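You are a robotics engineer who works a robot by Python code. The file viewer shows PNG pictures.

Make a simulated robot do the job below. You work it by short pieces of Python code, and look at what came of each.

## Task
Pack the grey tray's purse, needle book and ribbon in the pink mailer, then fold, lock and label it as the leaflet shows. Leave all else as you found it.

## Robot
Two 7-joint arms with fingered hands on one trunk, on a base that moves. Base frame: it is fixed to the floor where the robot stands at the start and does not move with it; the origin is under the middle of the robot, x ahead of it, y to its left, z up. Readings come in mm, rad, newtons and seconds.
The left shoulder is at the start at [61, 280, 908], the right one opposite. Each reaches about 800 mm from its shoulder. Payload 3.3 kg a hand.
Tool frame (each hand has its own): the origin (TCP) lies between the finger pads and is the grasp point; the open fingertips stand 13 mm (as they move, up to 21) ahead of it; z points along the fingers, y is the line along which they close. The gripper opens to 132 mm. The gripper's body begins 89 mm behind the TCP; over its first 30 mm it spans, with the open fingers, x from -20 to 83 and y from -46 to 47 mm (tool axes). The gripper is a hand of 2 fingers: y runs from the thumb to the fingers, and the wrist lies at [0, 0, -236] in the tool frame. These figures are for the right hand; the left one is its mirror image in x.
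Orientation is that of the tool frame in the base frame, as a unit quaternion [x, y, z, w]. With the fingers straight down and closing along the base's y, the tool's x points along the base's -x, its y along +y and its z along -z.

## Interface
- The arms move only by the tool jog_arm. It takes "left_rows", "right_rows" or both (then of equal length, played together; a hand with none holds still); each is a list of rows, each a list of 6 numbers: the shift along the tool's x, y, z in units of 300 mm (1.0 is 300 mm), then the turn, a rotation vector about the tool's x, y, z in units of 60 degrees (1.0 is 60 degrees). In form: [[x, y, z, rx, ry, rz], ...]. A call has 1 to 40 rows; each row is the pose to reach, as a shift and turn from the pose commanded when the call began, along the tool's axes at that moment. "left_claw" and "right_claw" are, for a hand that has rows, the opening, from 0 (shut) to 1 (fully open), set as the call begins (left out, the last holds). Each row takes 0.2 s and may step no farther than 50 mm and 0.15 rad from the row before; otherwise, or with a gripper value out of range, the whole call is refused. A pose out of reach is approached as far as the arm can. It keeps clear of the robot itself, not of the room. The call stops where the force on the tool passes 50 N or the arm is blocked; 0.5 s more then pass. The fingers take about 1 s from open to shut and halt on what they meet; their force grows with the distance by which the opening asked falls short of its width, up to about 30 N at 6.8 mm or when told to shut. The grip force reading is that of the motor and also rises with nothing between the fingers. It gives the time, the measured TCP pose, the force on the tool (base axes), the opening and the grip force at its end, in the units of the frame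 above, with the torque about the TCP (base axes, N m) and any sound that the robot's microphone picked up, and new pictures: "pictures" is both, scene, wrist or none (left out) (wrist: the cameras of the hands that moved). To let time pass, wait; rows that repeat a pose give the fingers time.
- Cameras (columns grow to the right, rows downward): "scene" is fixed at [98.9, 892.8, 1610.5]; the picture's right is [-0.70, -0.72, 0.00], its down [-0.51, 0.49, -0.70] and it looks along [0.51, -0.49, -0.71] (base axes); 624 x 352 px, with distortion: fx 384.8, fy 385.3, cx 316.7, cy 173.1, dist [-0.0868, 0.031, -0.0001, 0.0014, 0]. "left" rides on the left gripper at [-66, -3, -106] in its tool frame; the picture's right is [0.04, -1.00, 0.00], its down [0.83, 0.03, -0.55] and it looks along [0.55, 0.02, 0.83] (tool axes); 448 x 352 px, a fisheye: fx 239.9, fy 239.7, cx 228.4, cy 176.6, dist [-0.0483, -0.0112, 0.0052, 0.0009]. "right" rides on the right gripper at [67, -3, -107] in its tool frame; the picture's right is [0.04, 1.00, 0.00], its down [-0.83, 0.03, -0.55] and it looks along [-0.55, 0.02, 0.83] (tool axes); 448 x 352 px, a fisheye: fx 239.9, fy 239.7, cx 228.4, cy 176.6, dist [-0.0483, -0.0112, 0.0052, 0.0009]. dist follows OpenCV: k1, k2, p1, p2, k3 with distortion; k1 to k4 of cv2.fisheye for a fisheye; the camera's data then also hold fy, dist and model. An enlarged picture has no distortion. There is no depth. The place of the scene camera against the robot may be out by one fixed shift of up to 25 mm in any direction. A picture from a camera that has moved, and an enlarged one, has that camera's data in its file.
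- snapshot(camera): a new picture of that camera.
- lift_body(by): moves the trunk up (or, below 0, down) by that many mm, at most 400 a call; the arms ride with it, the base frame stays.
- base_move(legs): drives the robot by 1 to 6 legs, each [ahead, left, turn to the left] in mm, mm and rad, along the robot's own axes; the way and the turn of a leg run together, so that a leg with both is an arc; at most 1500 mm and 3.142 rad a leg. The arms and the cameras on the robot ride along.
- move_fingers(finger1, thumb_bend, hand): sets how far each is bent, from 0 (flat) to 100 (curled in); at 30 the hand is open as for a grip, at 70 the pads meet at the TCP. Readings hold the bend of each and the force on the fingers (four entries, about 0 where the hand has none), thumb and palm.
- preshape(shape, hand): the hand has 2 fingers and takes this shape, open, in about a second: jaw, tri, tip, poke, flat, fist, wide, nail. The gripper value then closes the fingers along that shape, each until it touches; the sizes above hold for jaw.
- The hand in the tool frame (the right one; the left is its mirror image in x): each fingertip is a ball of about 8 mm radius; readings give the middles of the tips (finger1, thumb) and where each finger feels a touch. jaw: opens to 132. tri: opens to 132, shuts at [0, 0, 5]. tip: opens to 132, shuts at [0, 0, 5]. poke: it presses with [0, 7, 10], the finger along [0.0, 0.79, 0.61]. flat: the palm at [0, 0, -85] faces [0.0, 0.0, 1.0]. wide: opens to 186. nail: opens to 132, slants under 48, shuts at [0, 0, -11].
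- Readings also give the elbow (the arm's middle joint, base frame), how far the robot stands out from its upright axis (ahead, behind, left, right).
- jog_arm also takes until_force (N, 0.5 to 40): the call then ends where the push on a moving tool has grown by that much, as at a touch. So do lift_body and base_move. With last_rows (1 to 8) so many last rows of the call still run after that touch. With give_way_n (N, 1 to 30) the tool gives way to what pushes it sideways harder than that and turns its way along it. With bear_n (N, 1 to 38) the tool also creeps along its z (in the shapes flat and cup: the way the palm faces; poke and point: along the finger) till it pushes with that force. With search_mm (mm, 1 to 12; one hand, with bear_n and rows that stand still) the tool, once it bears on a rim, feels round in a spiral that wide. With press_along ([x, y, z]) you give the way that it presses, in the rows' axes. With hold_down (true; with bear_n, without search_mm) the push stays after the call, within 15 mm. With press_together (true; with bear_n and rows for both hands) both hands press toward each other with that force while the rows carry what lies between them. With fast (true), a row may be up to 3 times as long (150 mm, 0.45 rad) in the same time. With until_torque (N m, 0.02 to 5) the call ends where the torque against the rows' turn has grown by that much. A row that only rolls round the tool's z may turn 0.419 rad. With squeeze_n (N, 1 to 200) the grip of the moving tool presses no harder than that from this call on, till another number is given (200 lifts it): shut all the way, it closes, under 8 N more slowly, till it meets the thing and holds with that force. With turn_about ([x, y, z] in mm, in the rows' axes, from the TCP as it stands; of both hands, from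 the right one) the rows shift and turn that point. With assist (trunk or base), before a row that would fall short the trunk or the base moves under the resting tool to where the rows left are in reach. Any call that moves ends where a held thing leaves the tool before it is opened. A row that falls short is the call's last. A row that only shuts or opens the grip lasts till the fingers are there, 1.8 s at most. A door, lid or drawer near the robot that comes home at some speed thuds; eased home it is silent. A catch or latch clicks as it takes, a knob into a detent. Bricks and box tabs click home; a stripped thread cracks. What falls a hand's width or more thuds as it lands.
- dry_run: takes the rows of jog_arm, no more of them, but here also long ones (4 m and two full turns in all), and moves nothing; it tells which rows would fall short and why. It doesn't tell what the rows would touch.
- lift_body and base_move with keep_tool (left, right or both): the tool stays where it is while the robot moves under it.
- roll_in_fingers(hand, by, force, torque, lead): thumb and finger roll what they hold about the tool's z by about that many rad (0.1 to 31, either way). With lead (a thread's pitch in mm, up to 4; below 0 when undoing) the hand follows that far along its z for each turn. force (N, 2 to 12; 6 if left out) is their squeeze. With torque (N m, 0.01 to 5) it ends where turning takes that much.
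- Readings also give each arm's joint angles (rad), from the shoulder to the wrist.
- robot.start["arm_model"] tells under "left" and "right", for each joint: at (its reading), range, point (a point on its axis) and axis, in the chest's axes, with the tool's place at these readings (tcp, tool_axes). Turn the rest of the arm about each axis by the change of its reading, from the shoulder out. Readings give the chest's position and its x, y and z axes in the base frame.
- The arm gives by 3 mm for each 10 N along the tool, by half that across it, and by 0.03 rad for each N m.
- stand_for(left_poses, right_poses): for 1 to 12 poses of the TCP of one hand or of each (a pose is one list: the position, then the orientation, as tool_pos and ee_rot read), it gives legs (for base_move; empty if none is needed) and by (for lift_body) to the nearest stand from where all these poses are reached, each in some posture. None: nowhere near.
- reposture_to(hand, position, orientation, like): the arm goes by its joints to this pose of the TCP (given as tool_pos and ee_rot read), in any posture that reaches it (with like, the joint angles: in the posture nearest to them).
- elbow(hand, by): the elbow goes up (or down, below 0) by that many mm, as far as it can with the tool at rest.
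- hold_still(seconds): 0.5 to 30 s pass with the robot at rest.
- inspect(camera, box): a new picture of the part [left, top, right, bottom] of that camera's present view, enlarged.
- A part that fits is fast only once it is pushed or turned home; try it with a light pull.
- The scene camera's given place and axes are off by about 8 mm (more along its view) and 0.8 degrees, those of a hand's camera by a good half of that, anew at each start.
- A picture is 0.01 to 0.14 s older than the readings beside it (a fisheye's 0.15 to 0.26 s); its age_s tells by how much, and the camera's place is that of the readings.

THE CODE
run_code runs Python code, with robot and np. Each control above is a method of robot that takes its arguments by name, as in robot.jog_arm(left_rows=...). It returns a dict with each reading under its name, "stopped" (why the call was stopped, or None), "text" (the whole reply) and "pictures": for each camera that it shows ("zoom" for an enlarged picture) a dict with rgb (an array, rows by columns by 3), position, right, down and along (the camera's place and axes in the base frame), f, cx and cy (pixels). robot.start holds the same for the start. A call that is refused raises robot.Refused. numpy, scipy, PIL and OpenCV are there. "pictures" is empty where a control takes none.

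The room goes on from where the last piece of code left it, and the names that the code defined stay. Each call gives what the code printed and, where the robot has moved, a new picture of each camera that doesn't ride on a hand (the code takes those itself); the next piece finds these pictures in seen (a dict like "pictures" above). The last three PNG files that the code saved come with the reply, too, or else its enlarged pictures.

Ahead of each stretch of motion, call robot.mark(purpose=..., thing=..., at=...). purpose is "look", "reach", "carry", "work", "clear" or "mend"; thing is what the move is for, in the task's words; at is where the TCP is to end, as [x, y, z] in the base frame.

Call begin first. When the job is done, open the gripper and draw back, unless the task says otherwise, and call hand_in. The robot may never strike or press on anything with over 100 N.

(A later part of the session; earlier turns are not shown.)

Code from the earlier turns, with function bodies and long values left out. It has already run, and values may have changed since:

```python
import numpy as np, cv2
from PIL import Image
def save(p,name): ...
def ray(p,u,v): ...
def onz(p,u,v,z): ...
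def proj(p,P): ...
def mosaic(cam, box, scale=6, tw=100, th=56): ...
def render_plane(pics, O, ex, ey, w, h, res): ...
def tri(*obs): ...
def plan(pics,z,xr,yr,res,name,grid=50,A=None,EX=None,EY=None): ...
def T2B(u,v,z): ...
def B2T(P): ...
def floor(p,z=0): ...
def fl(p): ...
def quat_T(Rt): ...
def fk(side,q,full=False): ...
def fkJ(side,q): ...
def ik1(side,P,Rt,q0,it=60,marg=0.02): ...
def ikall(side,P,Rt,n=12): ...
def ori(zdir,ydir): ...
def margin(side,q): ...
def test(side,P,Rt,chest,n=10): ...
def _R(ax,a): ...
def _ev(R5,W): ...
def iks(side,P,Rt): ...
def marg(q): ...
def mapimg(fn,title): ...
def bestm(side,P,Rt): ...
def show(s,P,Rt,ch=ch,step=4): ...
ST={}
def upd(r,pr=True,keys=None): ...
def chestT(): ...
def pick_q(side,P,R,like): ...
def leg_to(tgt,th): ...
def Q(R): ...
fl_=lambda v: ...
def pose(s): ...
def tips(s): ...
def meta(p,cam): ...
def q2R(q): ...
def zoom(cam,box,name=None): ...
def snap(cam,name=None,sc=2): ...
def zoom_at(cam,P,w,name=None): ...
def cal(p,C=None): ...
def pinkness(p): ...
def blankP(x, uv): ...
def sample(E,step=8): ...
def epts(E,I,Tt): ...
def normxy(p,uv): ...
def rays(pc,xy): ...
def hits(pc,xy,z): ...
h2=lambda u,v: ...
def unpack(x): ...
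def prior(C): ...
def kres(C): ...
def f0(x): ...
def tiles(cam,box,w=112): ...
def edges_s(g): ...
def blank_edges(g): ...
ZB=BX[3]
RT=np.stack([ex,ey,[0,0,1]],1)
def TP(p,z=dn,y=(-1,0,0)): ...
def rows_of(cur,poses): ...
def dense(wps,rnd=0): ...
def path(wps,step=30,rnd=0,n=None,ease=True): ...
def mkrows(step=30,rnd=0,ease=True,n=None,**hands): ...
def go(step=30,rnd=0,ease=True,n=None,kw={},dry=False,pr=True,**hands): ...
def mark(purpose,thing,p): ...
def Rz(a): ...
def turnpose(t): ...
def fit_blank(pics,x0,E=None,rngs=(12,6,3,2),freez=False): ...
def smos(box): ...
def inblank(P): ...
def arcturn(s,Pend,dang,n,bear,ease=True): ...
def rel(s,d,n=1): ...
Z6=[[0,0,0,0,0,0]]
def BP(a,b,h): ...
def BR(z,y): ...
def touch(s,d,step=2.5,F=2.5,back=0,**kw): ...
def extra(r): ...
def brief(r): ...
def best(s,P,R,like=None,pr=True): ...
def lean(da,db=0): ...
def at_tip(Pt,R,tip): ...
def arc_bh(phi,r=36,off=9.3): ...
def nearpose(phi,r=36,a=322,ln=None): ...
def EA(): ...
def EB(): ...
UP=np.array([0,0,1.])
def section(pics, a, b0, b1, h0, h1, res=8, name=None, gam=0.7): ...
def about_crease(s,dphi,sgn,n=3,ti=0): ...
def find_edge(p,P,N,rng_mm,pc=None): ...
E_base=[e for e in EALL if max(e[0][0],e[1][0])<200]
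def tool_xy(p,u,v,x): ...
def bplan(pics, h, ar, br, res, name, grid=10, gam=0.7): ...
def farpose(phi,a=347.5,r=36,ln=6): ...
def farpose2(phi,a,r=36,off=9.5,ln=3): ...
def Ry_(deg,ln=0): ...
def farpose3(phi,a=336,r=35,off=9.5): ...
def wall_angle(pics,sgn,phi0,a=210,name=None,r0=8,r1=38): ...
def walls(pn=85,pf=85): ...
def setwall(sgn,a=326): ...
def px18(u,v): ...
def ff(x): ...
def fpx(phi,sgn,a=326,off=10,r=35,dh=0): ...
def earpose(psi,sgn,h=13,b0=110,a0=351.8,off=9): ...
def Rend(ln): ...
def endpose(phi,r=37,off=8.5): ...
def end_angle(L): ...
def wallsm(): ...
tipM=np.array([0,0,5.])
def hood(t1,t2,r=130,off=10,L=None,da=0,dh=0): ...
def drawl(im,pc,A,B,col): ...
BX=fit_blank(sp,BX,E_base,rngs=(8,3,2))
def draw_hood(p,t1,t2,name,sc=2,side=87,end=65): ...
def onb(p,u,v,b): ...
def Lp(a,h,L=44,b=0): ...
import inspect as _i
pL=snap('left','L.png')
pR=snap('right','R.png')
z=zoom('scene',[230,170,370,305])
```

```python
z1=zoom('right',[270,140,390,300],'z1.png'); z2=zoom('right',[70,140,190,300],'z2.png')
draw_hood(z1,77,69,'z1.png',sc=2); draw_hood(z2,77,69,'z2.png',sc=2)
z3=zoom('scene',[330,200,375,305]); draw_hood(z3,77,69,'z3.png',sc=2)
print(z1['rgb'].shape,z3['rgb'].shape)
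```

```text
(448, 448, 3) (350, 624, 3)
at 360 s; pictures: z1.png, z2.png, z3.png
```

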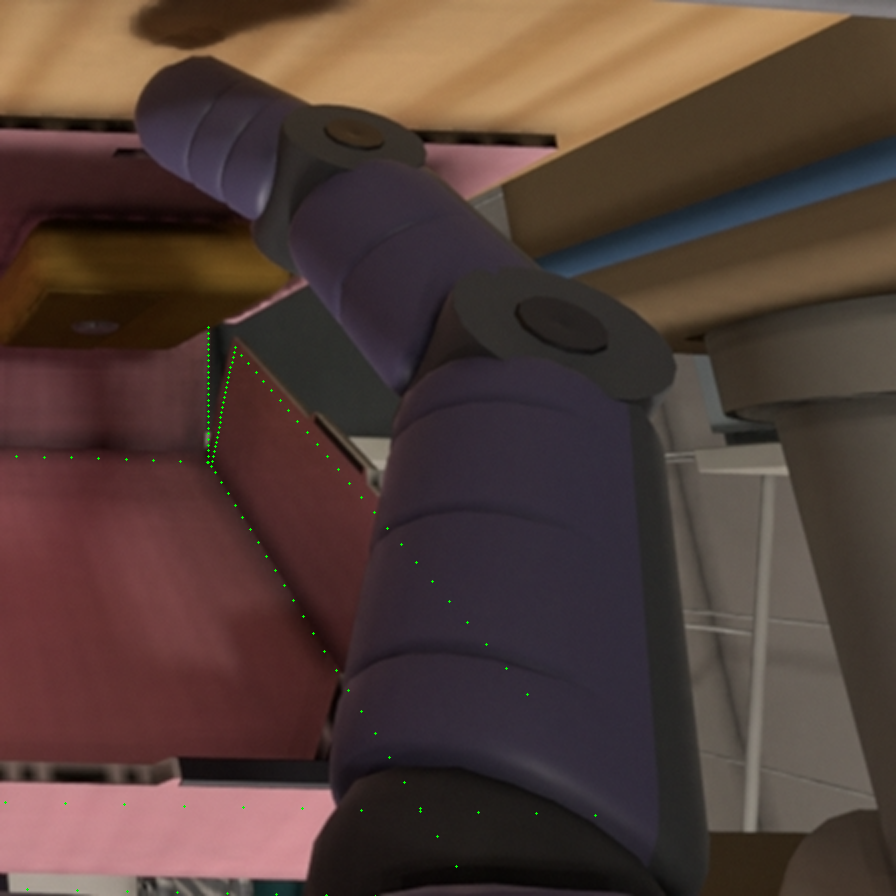

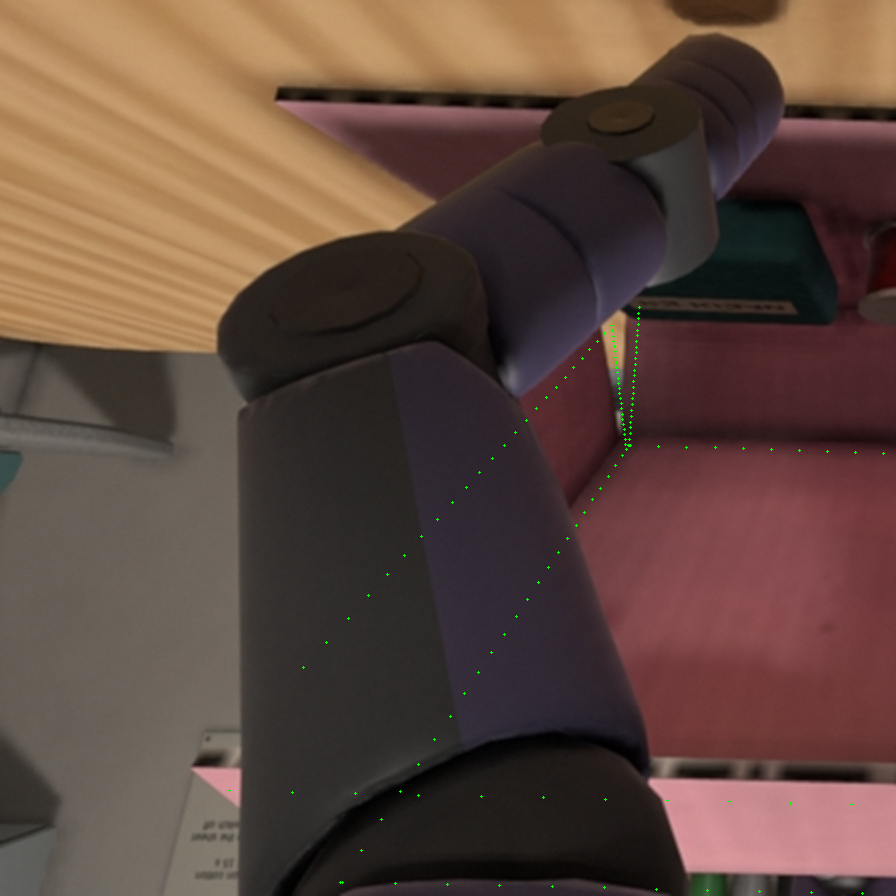

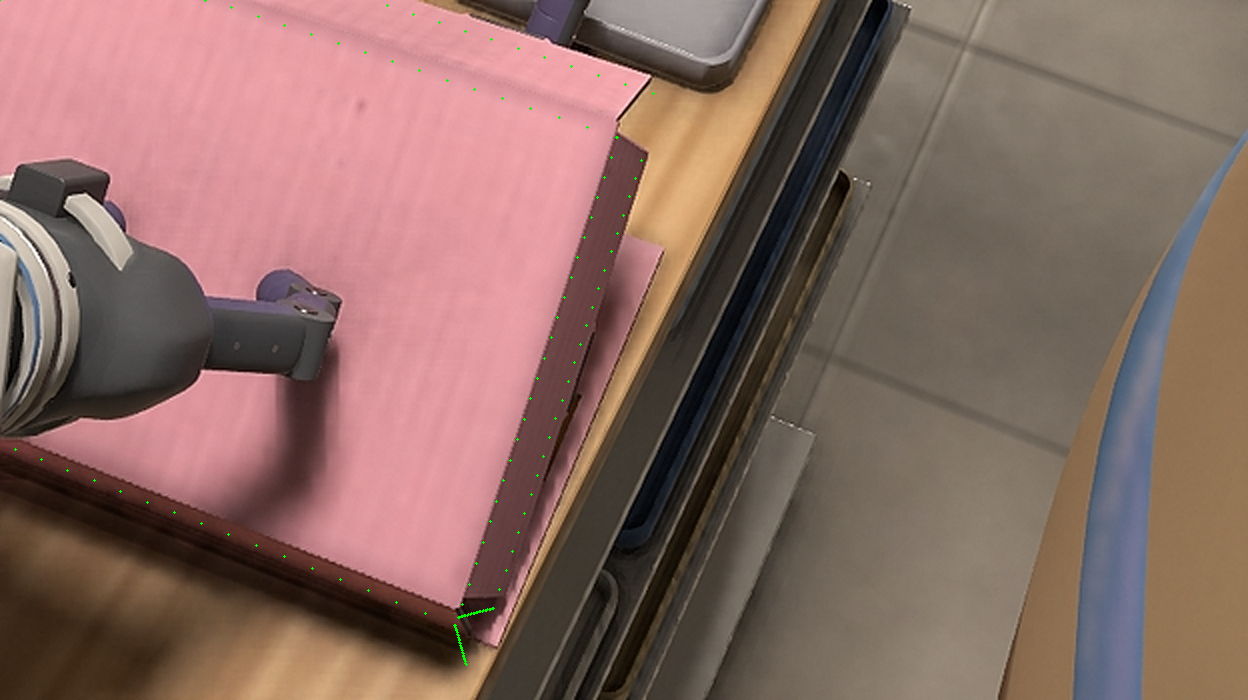

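```python
W=[hood(77+13*t,69+20.5*t**1.15,r=72,off=10.5,L=42) for t in np.linspace(0,1,7)[1:]]
for w in W: print(inblank(w[0]+w[1]@tipM))
mark('work','hood of the pink mailer',W[-1])
r=go(left=W,step=5,ease=False,kw=dict(until_force=8))
print(r['text'][:900])
print([inblank(t) for t in tips('left')])
pR=snap('right'); pL=snap('left'); z=zoom('scene',[230,170,370,305])
draw_hood(pR,90,88,'hR.png',sc=2); draw_hood(pL,90,88,'hL.png',sc=2); draw_hood(z,90,88,'hS.png',sc=2)
```

```text
[111.07   0.    86.82]
[105.53  -0.    81.53]
[100.37  -0.    75.55]
[95.74 -0.   68.98]
[91.75 -0.   61.91]
[88.49 -0.   54.43]
t 362.9 stopped: stopped in row 9 (left hand): the force on the tool changed by as much as was asked; the commanded pose now lies on the row's line, as far along as the tool got
  left T [ 83.1 122.2 943.8] F [0.7 1.7 3.9] open 44.1 ff 2.0 2.1 q [ 1.41  0.29 -1.87  1.62 -0.51 -0.03 -0.25]
  right T [ 89.4 -16.6 898.2] F [ 0.1 -0.4  0.9] open 59.9 ff 0.0 0.0 q [ 1.54  0.71 -2.19  1.56 -0.44  0.42 -0.7 ]
  >> left_touch: [[-4.7, 31.0, 14.6], [-4.3, -35.0, 15.8]]
time_s: 362.9
left_tool_pos: [481.6, 589.8, 943.8]
left_ee_rot: [0.777, -0.517, 0.3, 0.198]
left_contact_force: [0.1, 1.8, 3.9]
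left_torque: [-0.03, -0.06, -0.01]
left_opening: 44.1
left_gripper_force: 0.1
left_shape: jaw
left_bend: [56.0, 57.0]
left_finger forces: [2.0, 0.0, 0.0, 0.1, 2.1, 0.0]
left_fingertips: [[0.5, 30.6, 5.0], [0.2, -31.7, 4.3]]
left_touch: [[-4.7, 31.0, 14.6], [-4.3, -35.0, 15.8]]
left_joint angles: [1.408, 0.293, -1.866, 1.625, -0.511, -0.03, -0.246]
left_elbow: [287.2, 928.4, 1242.2]
right_tool_pos: [533.9, 461.1, 898.2]
right_ee_rot: [0.79, -0.524, -0.263, -0.178]
right_contact_force: [0.2, -0.4, 0.9]
right_torque: [-0.02, -0.05, 0.03]
right_opening: 59.9
right_gripper_force: 0.0
right_shape: wide
right_bend: [52.0, 52.0]
right_finger forces: [0.0, 0.0, 0.0, 0.0, 0.0, 0.0]
right_fingertips: [[0.1, 37.7, 4.7], [0.0, -38.9, 4.9]]
right_joint angles: [1.538, 0.707, 
[array([91.03, 31.32, 58.74]), array([ 92.04, -30.98,  59.21])]
at 363 s; pictures: scene, hR.png, hL.png, hS.png
```

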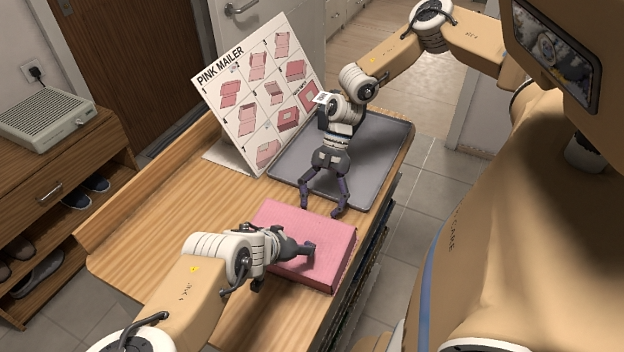

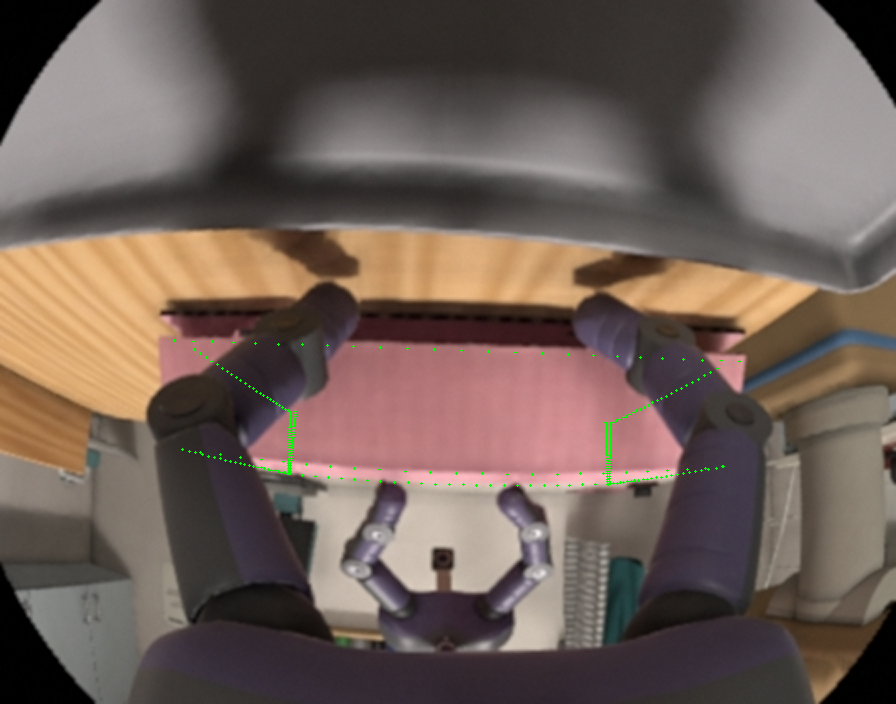

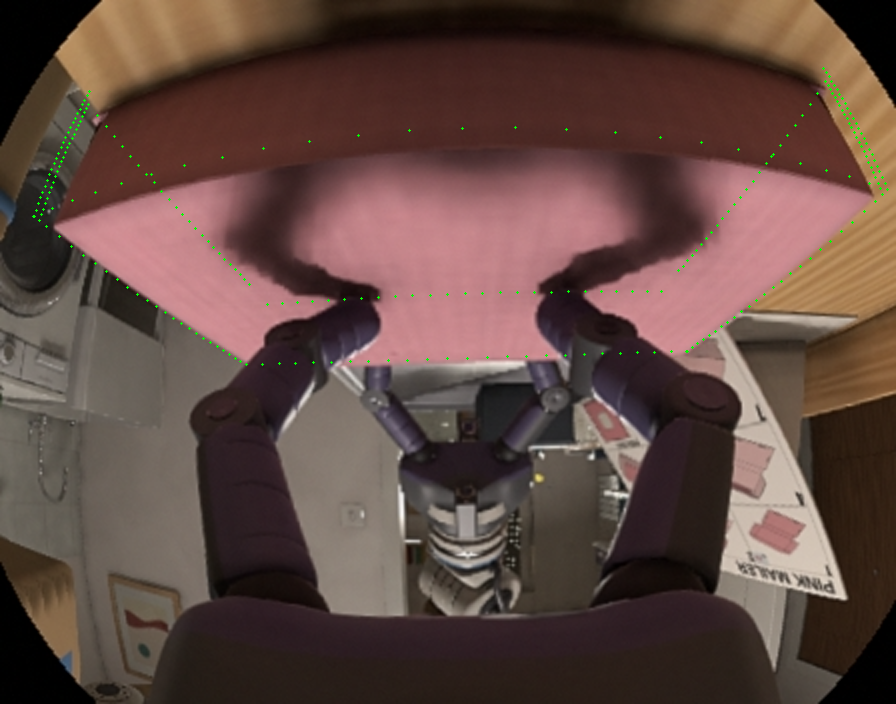

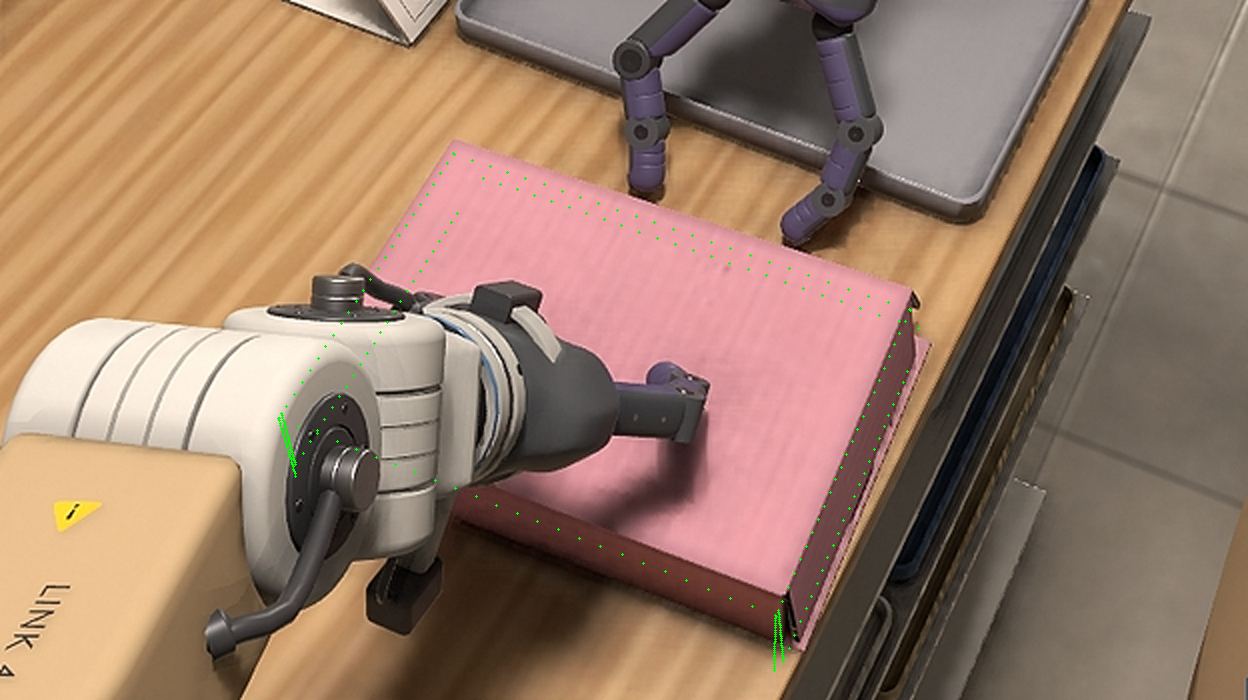

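```python
zr=tiles('right',[70,140,380,250])
im=section(zr,0,-130,130,-10,60,res=5,name='sec0.png')
z4=zoom('scene',[325,220,372,300],'z4.png')
zs=[zoom('scene',[310,215,375,260]),zoom('scene',[300,255,365,300])]
bplan(zs,0,(-20,180),(80,135),6,'bp.png')
```

```text
at 363 s; pictures: sec0.png, z4.png, bp.png
```

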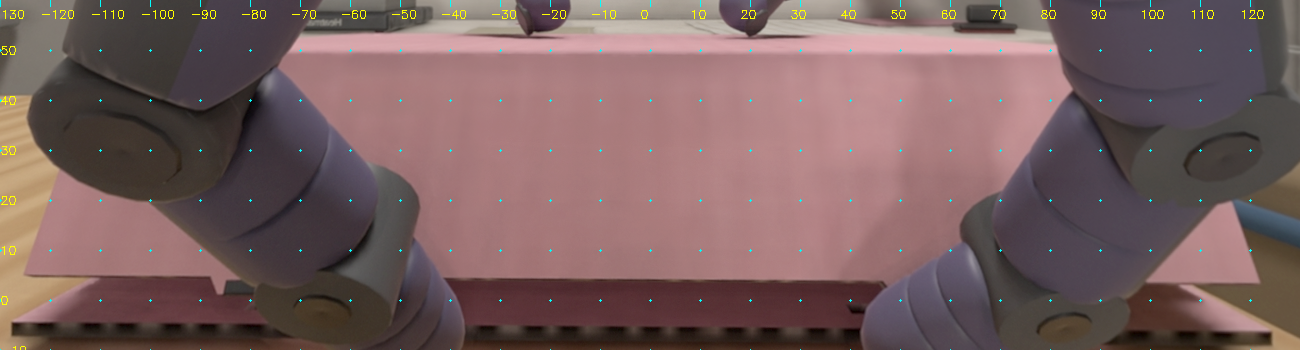

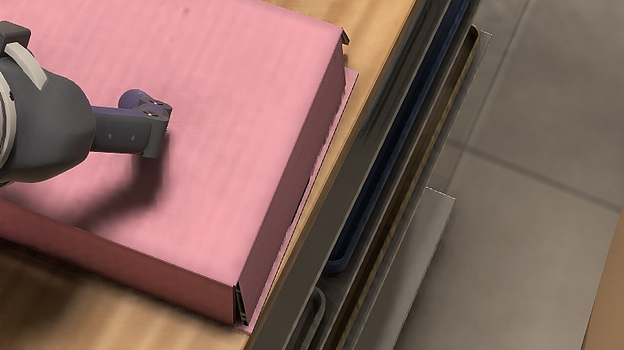

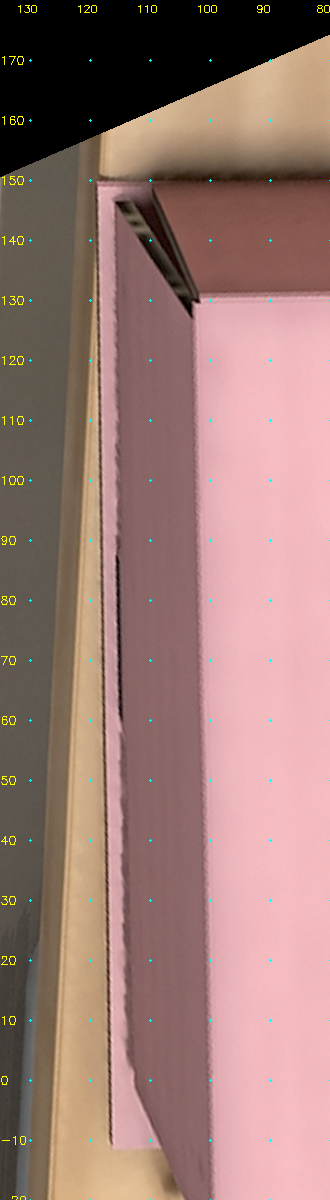

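```python
zA=zoom('scene',[335,215,385,243]); zB=zoom('scene',[310,275,360,303]); 
zC=zoom('right',[70,145,130,185]); zD=zoom('right',[330,150,390,190])
zE=zoom('left',[15,40,85,130]); zF=zoom('left',[385,25,447,110])
def cat(ps,name,sc=1):
    H=max(p['rgb'].shape[0] for p in ps); ims=[np.pad(p['rgb'],((0,H-p['rgb'].shape[0]),(0,0),(0,0))) for p in ps]
    Image.fromarray(cv2.resize(np.hstack(ims),None,fx=sc,fy=sc,interpolation=cv2.INTER_CUBIC)).save(name); print([p['rgb'].shape for p in ps])
cat([zA,zB],'c1.png'); cat([zC,zD],'c2.png'); cat([zE,zF],'c3.png')
```

```text
[(350, 624, 3), (350, 624, 3)]
[(448, 448, 3), (448, 448, 3)]
[(448, 448, 3), (448, 448, 3)]
at 363 s; pictures: c1.png, c2.png, c3.png
```

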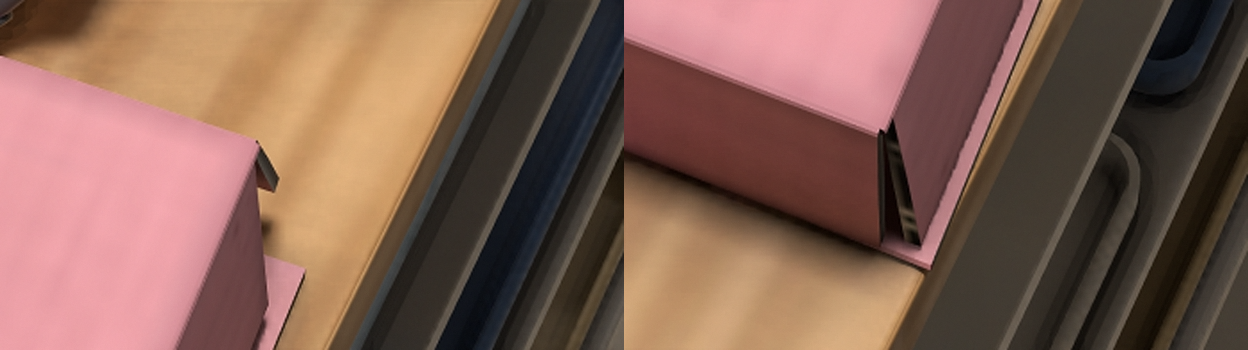

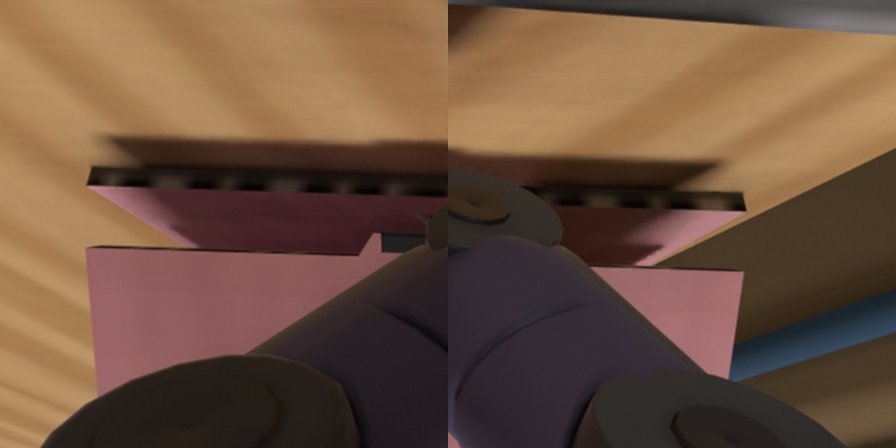

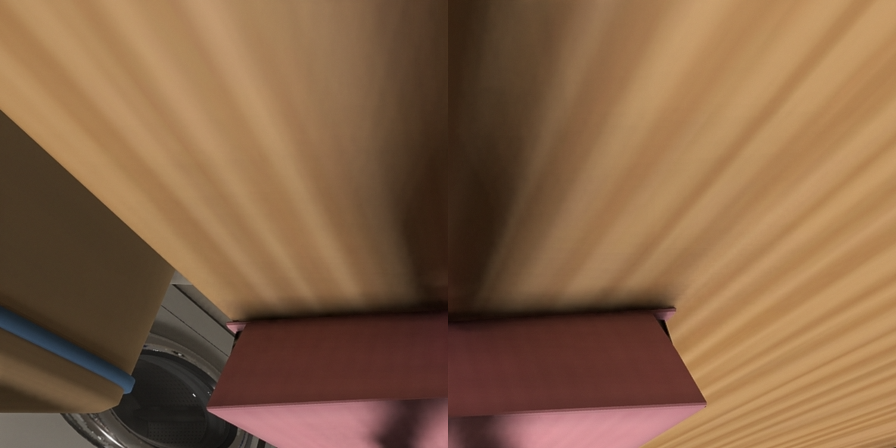

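```python
def onh(p,u,v,h):
    pc=cal(p); return inblank(hits(pc,normxy(p,(u,v)),ZB+h)[0])
print('scene base NF',onh(zA,304,269,0),'NB',onh(zB,307,265,0),'backwall foot',onh(zB,256,247,0))
print('scene lid NF',onh(zA,257,141,51),'NB',onh(zB,256,133,45.3),'side foot F',onh(zA,268,306,6),'side foot B',onh(zB,297,243,1))
print('right base FF',onb(zC,88,184,-119.3-1.7),'NF',onb(zD,298,210,119.3-1.7),'wall foot',onb(zC,87,248,-110.4-1.7),onb(zD,295,272,110.4-1.7))
print('left base NB',onb(zE,227,325,119.3),'FB',onb(zF,228,310,-119.3),'lid',onb(zE,208,409,110.4),onb(zF,258,404,-110.4))
print('left base NB',onh(zE,227,325,0),'FB',onh(zF,228,310,0),'lid',onh(zE,208,409,45.3),onh(zF,258,404,45.3))
print(inblank(cal(zC)['position']),inblank(cal(zE)['position']),inblank(cal(zA)['position']))
```

```text
scene base NF [-11.07 116.37   0.  ] NB [149.05 118.84   0.  ] backwall foot [149.46 109.85   0.  ]
scene lid NF [  1.7  108.16  51.  ] NB [152.94 110.36  45.3 ] side foot F [  3.39 113.99   6.  ] side foot B [146.56 116.02   1.  ]
right base FF [  -8.63 -121.     -0.8 ] NF [ -8.41 117.6   -2.64] wall foot [ -17.48 -112.1    11.52] [-16.66 108.7    9.81]
left base NB [146.96 119.3   -2.68] FB [ 150.65 -119.3    -2.57] lid [150.72 110.4   42.03] [ 154.03 -110.4    41.98]
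left base NB [148.99 116.19   0.  ] FB [ 152.51 -116.27    0.  ] lid [154.94 104.14  45.3 ] [ 158.11 -103.97   45.3 ]
[-160.77   -5.13   63.46] [224.49   0.78  99.33] [497.56 236.82 735.26]
at 363 s; pictures: none, as the robot has not moved
```

```python
p0=BP(-9.0,-2.3,0); BX=np.array([p0[0],p0[1],BX[2]+np.radians(0.88),BX[3]])
print(B2T(p0), [inblank(t) for t in tips('left')],[inblank(t) for t in tips('right')])
uvN=proj(cal(pL),np.array([BP(160,114,5),BP(160,-114,5)])); print(uvN)
zE=zoom('left',[uvN[0][0]-18,uvN[0][1]-12,uvN[0][0]+18,uvN[0][1]+22]); zF=zoom('left',[uvN[1][0]-18,uvN[1][1]-12,uvN[1][0]+18,uvN[1][1]+22])
cat([zE,zF],'c3.png')
i1=section([zE],158,90,130,-10,50,res=10); i2=section([zF],158,-130,-90,-10,50,res=10)
Image.fromarray(np.hstack([i2,i1])).save('sec.png')
```

```text
[ 91.53  18.59 881.61] [array([100.53,  32.08,  58.74]), array([100.59, -30.23,  59.21])] [array([-31.81,  42.13,  12.56]), array([-32.39, -34.47,  12.89])]
[[ 45.13  64.1 ]
 [414.12  49.44]]
[(448, 448, 3), (448, 448, 3)]
at 363 s; pictures: c3.png, sec.png
```

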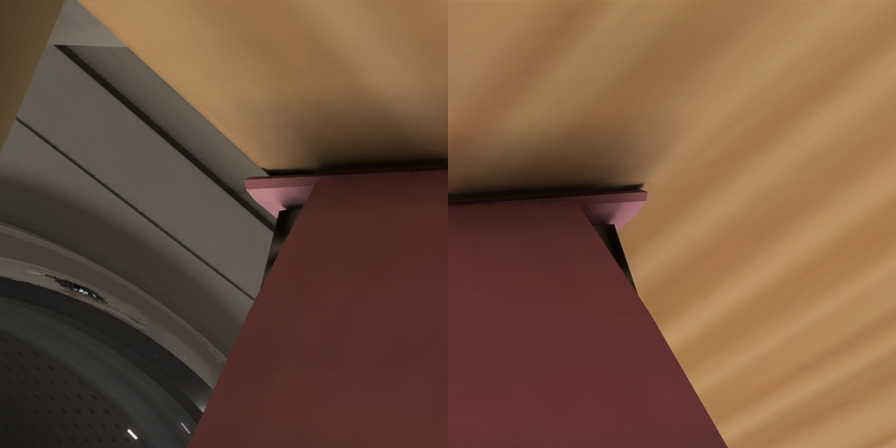

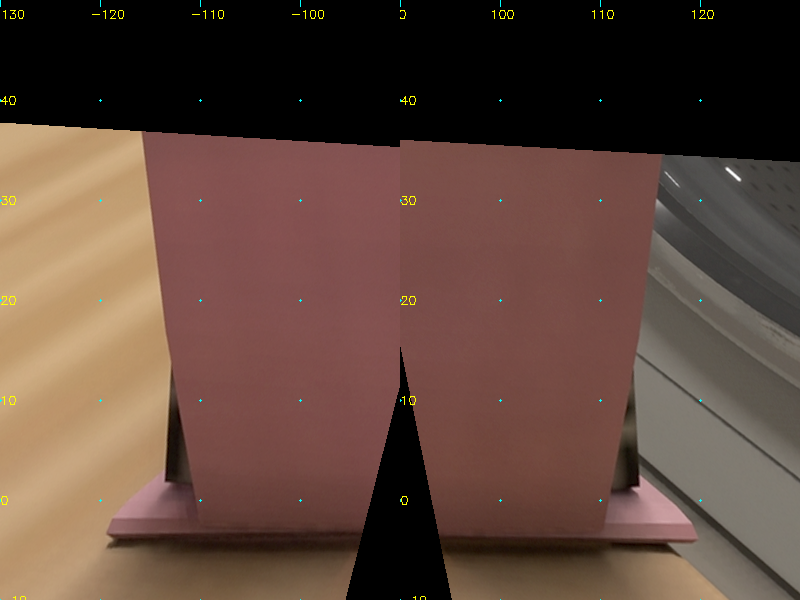

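```python
def strad(Pth,Pf,L):
    # thumb and finger ball centres (blank frame) -> pose and opening ; L = lean toward the box
    Pth=np.array(Pth,float);Pf=np.array(Pf,float); y=Pf-Pth; d=np.linalg.norm(y); y/=d
    n=np.cross(y,[0,0,1.]); n/=np.linalg.norm(n)
    if n[0]<0: n=-n
    z=np.array([0,0,-1.])*np.cos(np.radians(L))+n*np.sin(np.radians(L)); z-=y*(z@y); z/=np.linalg.norm(z)
    R=BR(z,y); return at_tip(BP(*((Pth+Pf)/2)),R,np.array([0,-0.5,5.])), d-16.6
for L in (0,10,20,30):
    w,o=strad((38,-120,15),(-1,-70,16),L); print(L,o); best('right',*w)
for L in (0,10,20,30,38):
    w,o=strad((-1,70,16),(38,120,15),L); print(L,o); best('right',*w)
P,R=pose('left')
mark('work','lid of the pink mailer',P)
r=upd(robot.jog_arm(left_rows=[Z6]*3,bear_n=18,press_along=fl_(R.T@[0,0,-1]),hold_down=True)); extra(r)
print([inblank(t) for t in tips('left')])
pR2=snap('right'); zs=[zoom('scene',[310,215,375,260]),zoom('scene',[300,255,365,300])]
bplan(zs,0,(-20,180),(80,135),6,'bp.png')
zr=tiles('right',[70,140,380,250]); im=section(zr,0,-130,130,-10,60,res=5,name='sec0.png')
```

```text
0 46.819239982831704
right [185.  43. 902.] [ 1.55 -0.21 -2.34  0.64 -1.05  0.57 -1.32] 0.2 elbow [  -1.  -31. 1270.]
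10 46.819239982831704
right none in family; others 26
20 46.819239982831704
right none in family; others 14
30 46.819239982831704
right none in family; others 0
0 46.819239982831704
right [ -5.  31. 902.] [ 1.63  0.2  -2.06  1.96 -1.12 -0.14  0.72] 0.35 elbow [   8. -143. 1300.]
10 46.819239982831704
right [ -5.  30. 902.] [ 1.59  0.36 -2.05  2.12 -1.02 -0.35  0.66] 0.4 elbow [  -3. -191. 1288.]
20 46.819239982831704
right [ -6.  30. 902.] [ 1.27  0.62 -1.72  2.21 -1.12 -0.58  0.42] 0.3 elbow [ -46. -256. 1217.]
30 46.819239982831704
right [ -6.  29. 901.] [ 1.22  0.82 -1.83  2.27 -0.7  -0.67  0.06] 0.24 elbow [ -84. -302. 1213.]
38 46.819239982831704
right [ -7.  28. 901.] [ 0.75  0.98 -1.42  2.27 -0.56 -0.66 -0.36] 0.24 elbow [-159. -332. 1163.]
Traceback (most recent call last):
  File "code107", line 15, in <module>
    r=upd(robot.jog_arm(left_rows=[Z6]*3,bear_n=18,press_along=fl_(R.T@[0,0,-1]),hold_down=True)); extra(r)
          ~~~~~~~~~~~~~^^^^^^^^^^^^^^^^^^^^^^^^^^^^^^^^^^^^^^^^^^^^^^^^^^^^^^^^^^^^^^^^^^^^^^^^^
Refused: a row must be a list of 6 entries
at 363 s; pictures: none, as the robot has not moved
```

```python
print(Z6)
P,R=pose('left')
mark('work','lid of the pink mailer',P)
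r=upd(robot.jog_arm(left_rows=[[0.]*6]*3,bear_n=18,press_along=fl_(R.T@[0,0,-1]),hold_down=True)); extra(r)
print([inblank(t) for t in tips('left')])
pR2=snap('right'); zs=[zoom('scene',[310,215,375,260]),zoom('scene',[300,255,365,300])]
bplan(zs,0,(-20,180),(80,135),6,'bp.png')
zr=tiles('right',[70,140,380,250]); im=section(zr,0,-130,130,-10,60,res=5,name='sec0.png')
```

```text
[[0, 0, 0, 0, 0, 0]]
t 364.0 stopped: None
  left T [ 82.  120.8 944.1] F [-1.5  1.3 17.8] open 46.4 ff 10.2 7.6 q [ 1.4   0.3  -1.86  1.62 -0.5  -0.02 -0.26]
  right T [ 89.2 -16.5 898.2] F [-0.4 -0.3 -0.4] open 59.9 ff 0.1 0.1 q [ 1.54  0.7  -2.19  1.55 -0.44  0.42 -0.7 ]
  >> left_mean force: [-0.37, 0.88, 13.86]
  >> left_still pressing with: 18
  >> left_touch: [[-4.7, 32.7, 14.0], [-5.0, -34.1, 14.6]]
  >> right_mean force: [0.04, 0.16, -0.15]
[array([99.72, 34.91, 58.82]), array([ 99.15, -28.99,  59.51])]
at 364 s; pictures: scene, bp.png, sec0.png
```

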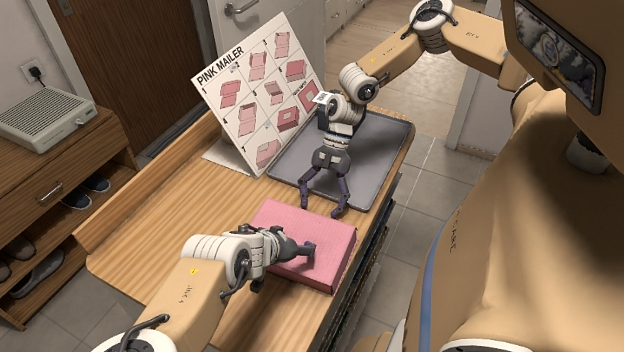

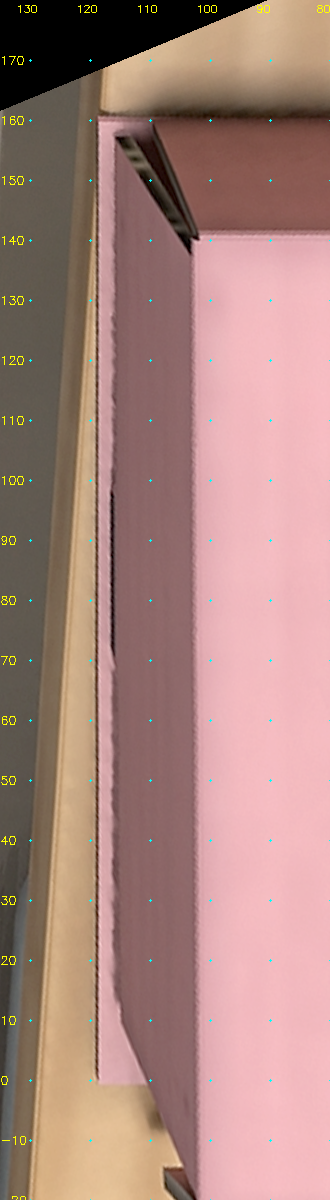

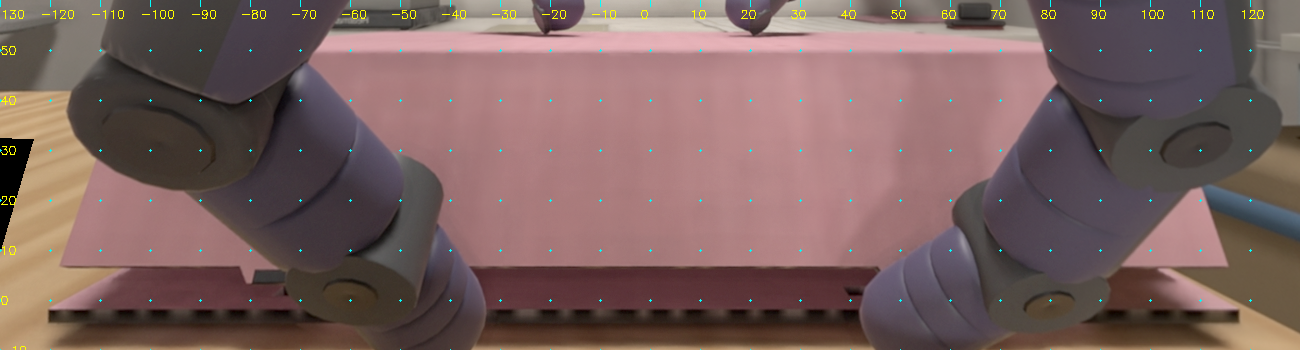

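```python
for L in (0,5,10,15,20):
    w,o=strad((24,-120,15),(-22,-35,16),L); print(L,round(o,1)); best('right',*w)
for L in (20,30,38):
    w,o=strad((-1,50,16),(30,120,15),L); print(L,round(o,1)); best('right',*w)
w1,o1=strad((-28,-90,17),(-30,-5,17),28)
w2,o2=strad((-12,-134,17),(-28,-39,17),14)
w3,o3=strad((24,-130,15),(-22,-45,16),5)
print(o1,o2,o3)
go(right=[w1,w2,w3],step=20,rnd=15,dry=True)
```

```text
0 80.1
right [168.  25. 902.] [ 1.58 -0.04 -2.18  0.89 -1.09  0.37 -1.14] 0.36 elbow [   6.  -74. 1282.]
5 80.1
right [169.  24. 902.] [ 1.57 -0.02 -2.18  0.82 -1.06  0.47 -1.2 ] 0.38 elbow [   6.  -80. 1278.]
10 80.1
right [169.  24. 902.] [ 1.53 -0.03 -2.16  0.69 -1.09  0.57 -1.32] 0.37 elbow [   5.  -79. 1267.]
15 80.1
right [169.  23. 902.] [ 1.5  -0.06 -2.24  0.55 -1.06  0.76 -1.38] 0.33 elbow [   3.  -72. 1257.]
20 80.1
right [169.  23. 902.] [ 1.48 -0.07 -2.38  0.47 -0.93  0.98 -1.32] 0.18 elbow [   1.  -71. 1248.]
20 60.0
right [  5.  26. 902.] [ 1.41  0.65 -1.87  2.12 -0.92 -0.39  0.06] 0.39 elbow [ -45. -265. 1247.]
30 60.0
right [  4.  25. 901.] [ 0.89  0.85 -1.3   2.14 -1.   -0.44 -0.3 ] 0.38 elbow [-120. -308. 1169.]
38 60.0
right [  4.  25. 901.] [ 1.    0.98 -1.61  2.13 -0.58 -0.33 -0.48] 0.38 elbow [-134. -333. 1196.]
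68.4235261559999 79.73794683301071 80.05402216152208
DRY: every row is in reach
right fingertips at the last pose, as now bent (base frame): [[580.0, 501.0, 899.0], [628.0, 561.0, 898.0]]
at 364 s; pictures: scene
```

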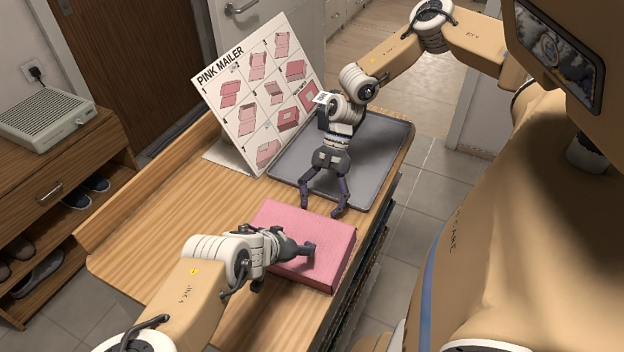

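```python
w1,o1=strad((-33,-100,18),(-33,-5,18),28)
w2,o2=strad((-19,-139,18),(-32,-43,18),17)
w3,o3=strad((24,-131,15),(-22,-46,16),10)
mark('reach','far side wall of the pink mailer',w3)
r=go(right=[w1,w2,w3],step=16,rnd=15,kw=dict(right_claw=80/186,squeeze_n=200))
print([inblank(t) for t in tips('right')],[inblank(t) for t in tips('left')])
pR=snap('right','R.png')
uv=proj(cal(pR),np.array([BP(84,-114,3),BP(24,-118,10)])); print(uv)
z1=zoom('right',[uv[0][0]-45,uv[0][1]-45,uv[0][0]+45,uv[0][1]+45]); cat([z1],'z1.png',2)
```

```text
t 368.4 stopped: None
  left T [ 81.5 120.7 944. ] F [-2.3 -1.  17.9] open 47.1 ff 9.3 7.2 q [ 1.39  0.29 -1.87  1.61 -0.49 -0.02 -0.26]
  right T [181.1  23.7 902.9] F [-0.4  0.   0.5] open 79.8 ff 0.0 0.0 q [ 1.57 -0.05 -2.35  0.74 -0.91  0.69 -1.15]
  >> left_still pressing with: 18
  >> left_touch: [[-5.6, 31.0, 14.4], [-5.6, -35.4, 14.1]]
[array([-22.45, -47.67,  16.76]), array([  22.31, -132.92,   14.8 ])] [array([99.56, 34.4 , 58.98]), array([ 98.98, -28.5 ,  59.38])]
[[153.54 210.  ]
 [173.83 163.51]]
[(448, 448, 3)]
at 368 s; pictures: scene, R.png, z1.png
```

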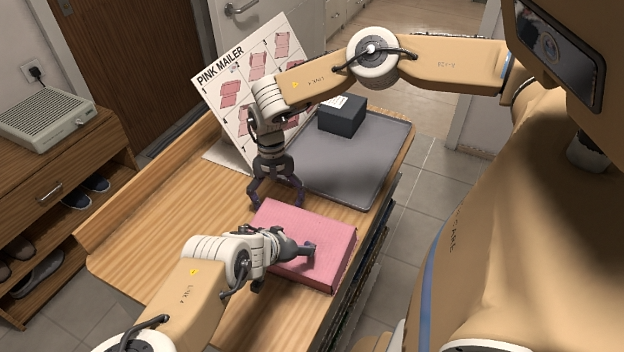

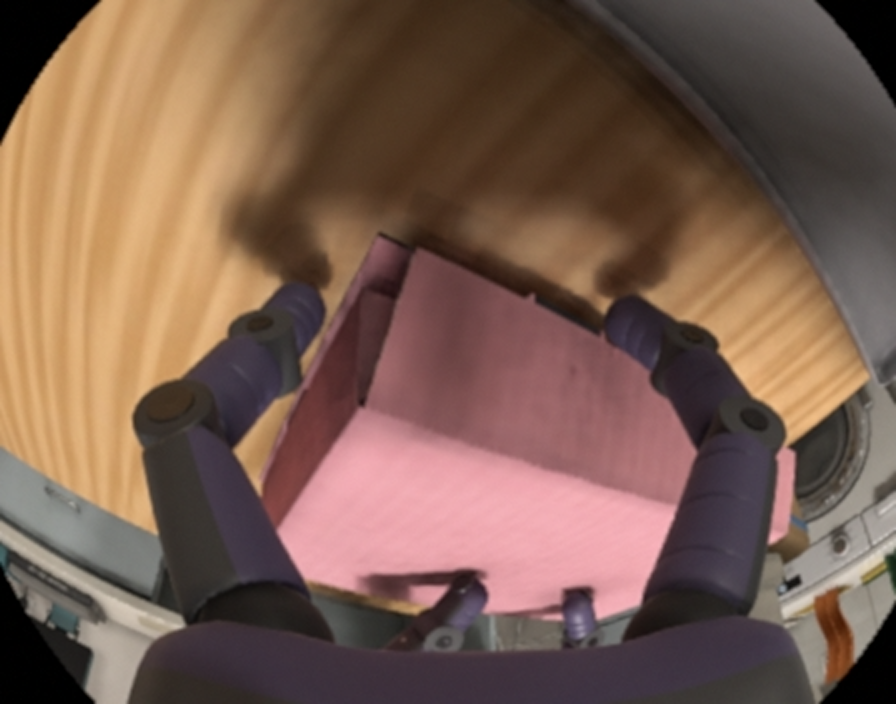

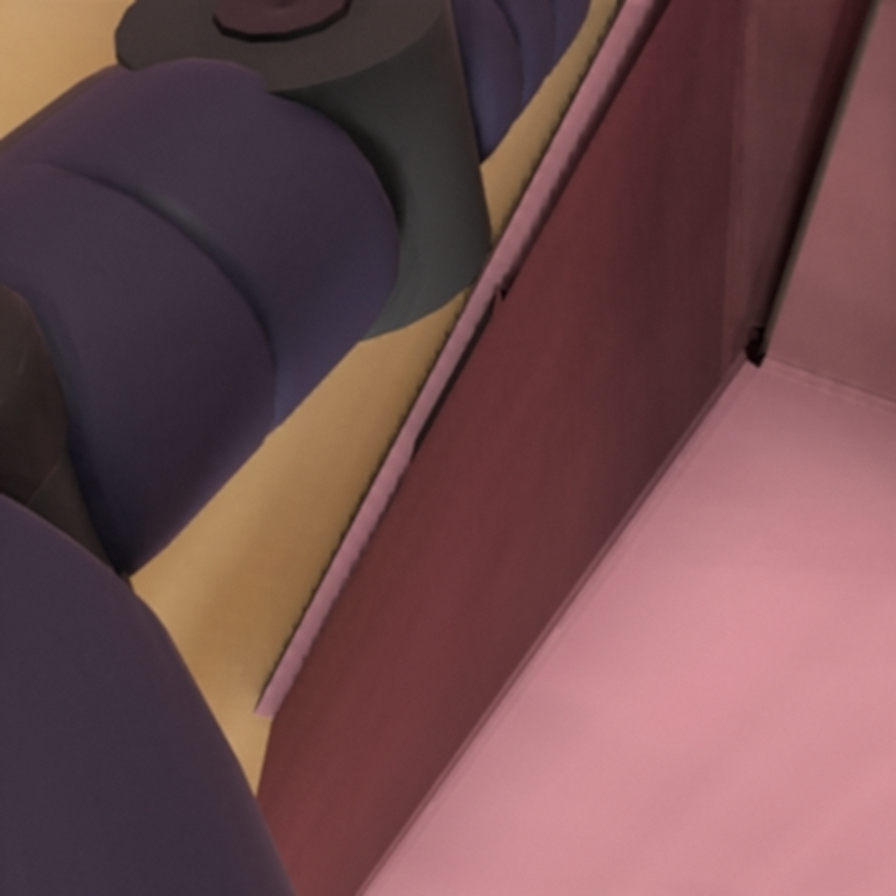

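```python
def farview(name='bp.png'):
    p=snap('right'); uv=proj(cal(p),np.array([BP(84,-114,3),BP(15,-112,3)]))
    zz=[zoom('right',[u-36,v-36,u+36,v+36]) for u,v in uv]
    im=bplan(zz,0,(-10,125),(-130,-95),9,name); Image.fromarray(np.rot90(im)).save(name); return zz
zz0=farview('bp0.png')
mark('work','far side wall of the pink mailer',pose('right')[0]+EB()*10)
P,R=pose('right'); d=RT.T@(EB()*12+EA()*2)
r=touch('right',d,step=2,F=2.0)
print([inblank(t) for t in tips('right')])
zz1=farview('bp1.png')
```

```text
t 370.4 stopped: stopped in row 7 (right hand): the force on the tool changed by as much as was asked; the commanded pose now lies on the row's line, as far along as the tool got
  left T [ 82.7 120.4 943.5] F [-2.3  2.  20.1] open 46.1 ff 13.7 6.4 q [ 1.4   0.29 -1.87  1.61 -0.5  -0.01 -0.27]
  right T [170.8  25.9 904.7] F [1.4 0.  0.6] open 80.5 ff 0.0 2.0 q [ 1.59 -0.01 -2.29  0.84 -0.92  0.62 -1.13]
  >> left_still pressing with: 18
  >> left_touch: [[-5.5, 30.6, 15.4], [-4.5, -34.9, 13.8]]
  >> right_touch: [-, [-3.6, -42.9, 5.2]]
[array([-19.45, -37.43,  18.45]), array([  25.95, -123.82,   17.87])]
at 370 s; pictures: scene, bp0.png, bp1.png
```

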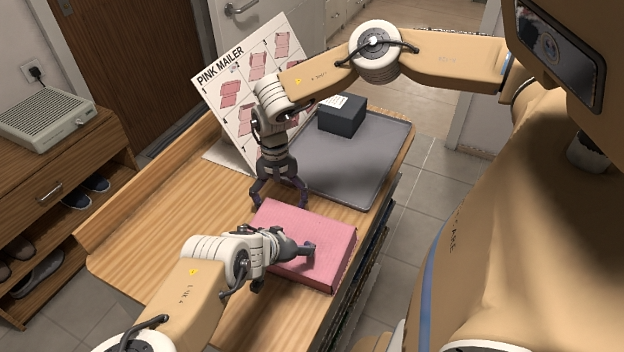

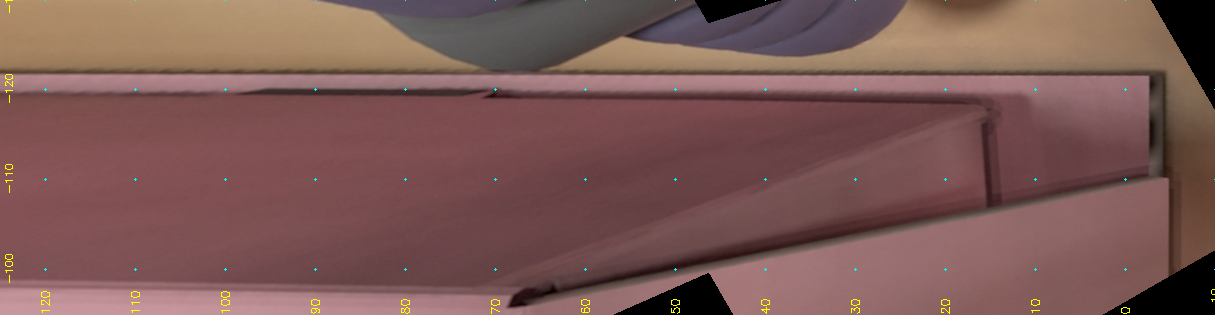

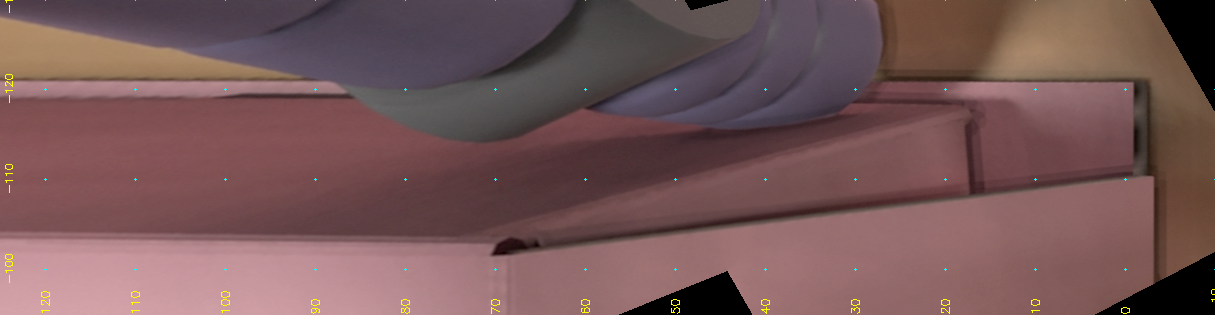

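```python
def nudge(s,dab,n=3,**kw):
    d=RT.T@(EA()*dab[0]+EB()*dab[1]+UP*dab[2])
    r=upd(robot.jog_arm(**{s+'_rows':rel(s,d,n)},**kw)); extra(r)
    print('tips',[inblank(t) for t in tips('right')],[inblank(t) for t in tips('left')]); return r
r=nudge('right',(-1,4.0,-4),n=4,until_force=14)
zz1=farview('bp1.png')
```

```text
t 371.7 stopped: None
  left T [ 82.9 120.6 943.6] F [-1.5  0.3 18.2] open 45.4 ff 10.5 7.4 q [ 1.4   0.29 -1.87  1.62 -0.5  -0.02 -0.26]
  right T [169.5  25.3 901.3] F [ 6.3 -0.3  3.4] open 80.3 ff 0.0 6.0 q [ 1.57  0.02 -2.21  0.85 -0.98  0.55 -1.18]
  >> left_still pressing with: 18
  >> left_touch: [[-5.3, 30.6, 13.9], [-4.9, -34.9, 13.7]]
  >> right_touch: [-, [-3.7, -45.5, 6.5]]
tips [array([-19.92, -36.13,  14.67]), array([  25.43, -121.42,   15.88])] [array([99.37, 33.04, 58.52]), array([ 98.53, -28.65,  58.41])]
at 372 s; pictures: scene, bp1.png
```

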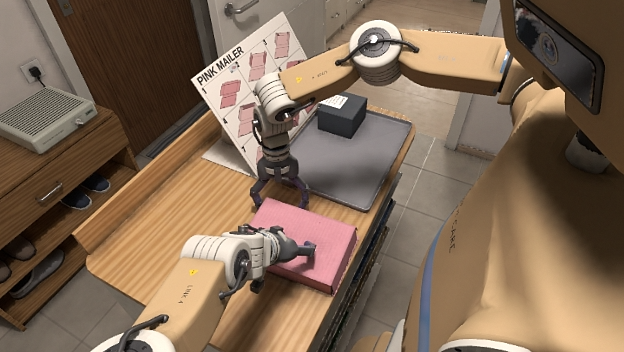

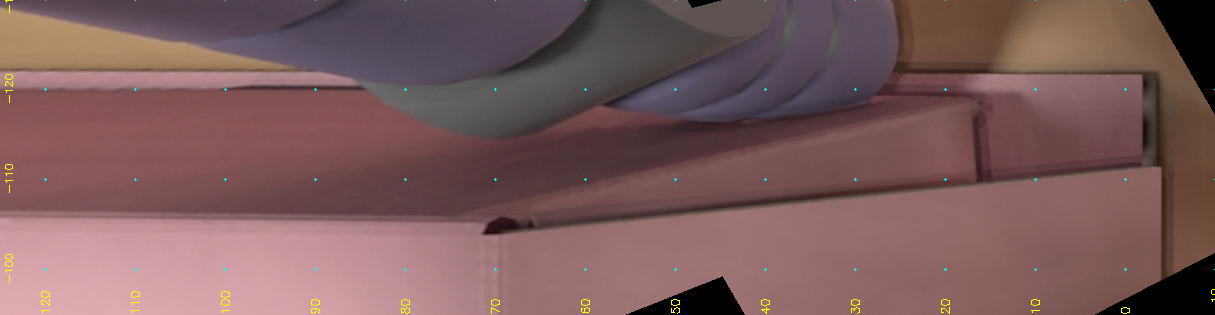

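```python
r=nudge('right',(0,4.0,0.5),n=4,until_force=10)
zz1=farview('bp1.png')
```

```text
t 372.8 stopped: None
  left T [ 82.2 120.3 943.5] F [-2.5  0.6 17.2] open 46.4 ff 11.7 6.3 q [ 1.4   0.29 -1.87  1.62 -0.5  -0.02 -0.26]
  right T [168.6  23.1 902.2] F [9.3 0.7 3.1] open 80.3 ff 0.0 9.3 q [ 1.57  0.04 -2.19  0.89 -0.99  0.52 -1.16]
  >> left_still pressing with: 18
  >> left_touch: [[-5.1, 30.7, 13.6], [-4.8, -35.3, 14.2]]
  >> right_touch: [-, [-2.7, -46.1, 6.3]]
tips [array([-21.84, -35.05,  15.58]), array([  23.89, -121.61,   16.79])] [array([99.3 , 33.82, 58.55]), array([ 98.44, -29.08,  58.18])]
at 373 s; pictures: scene, bp1.png
```

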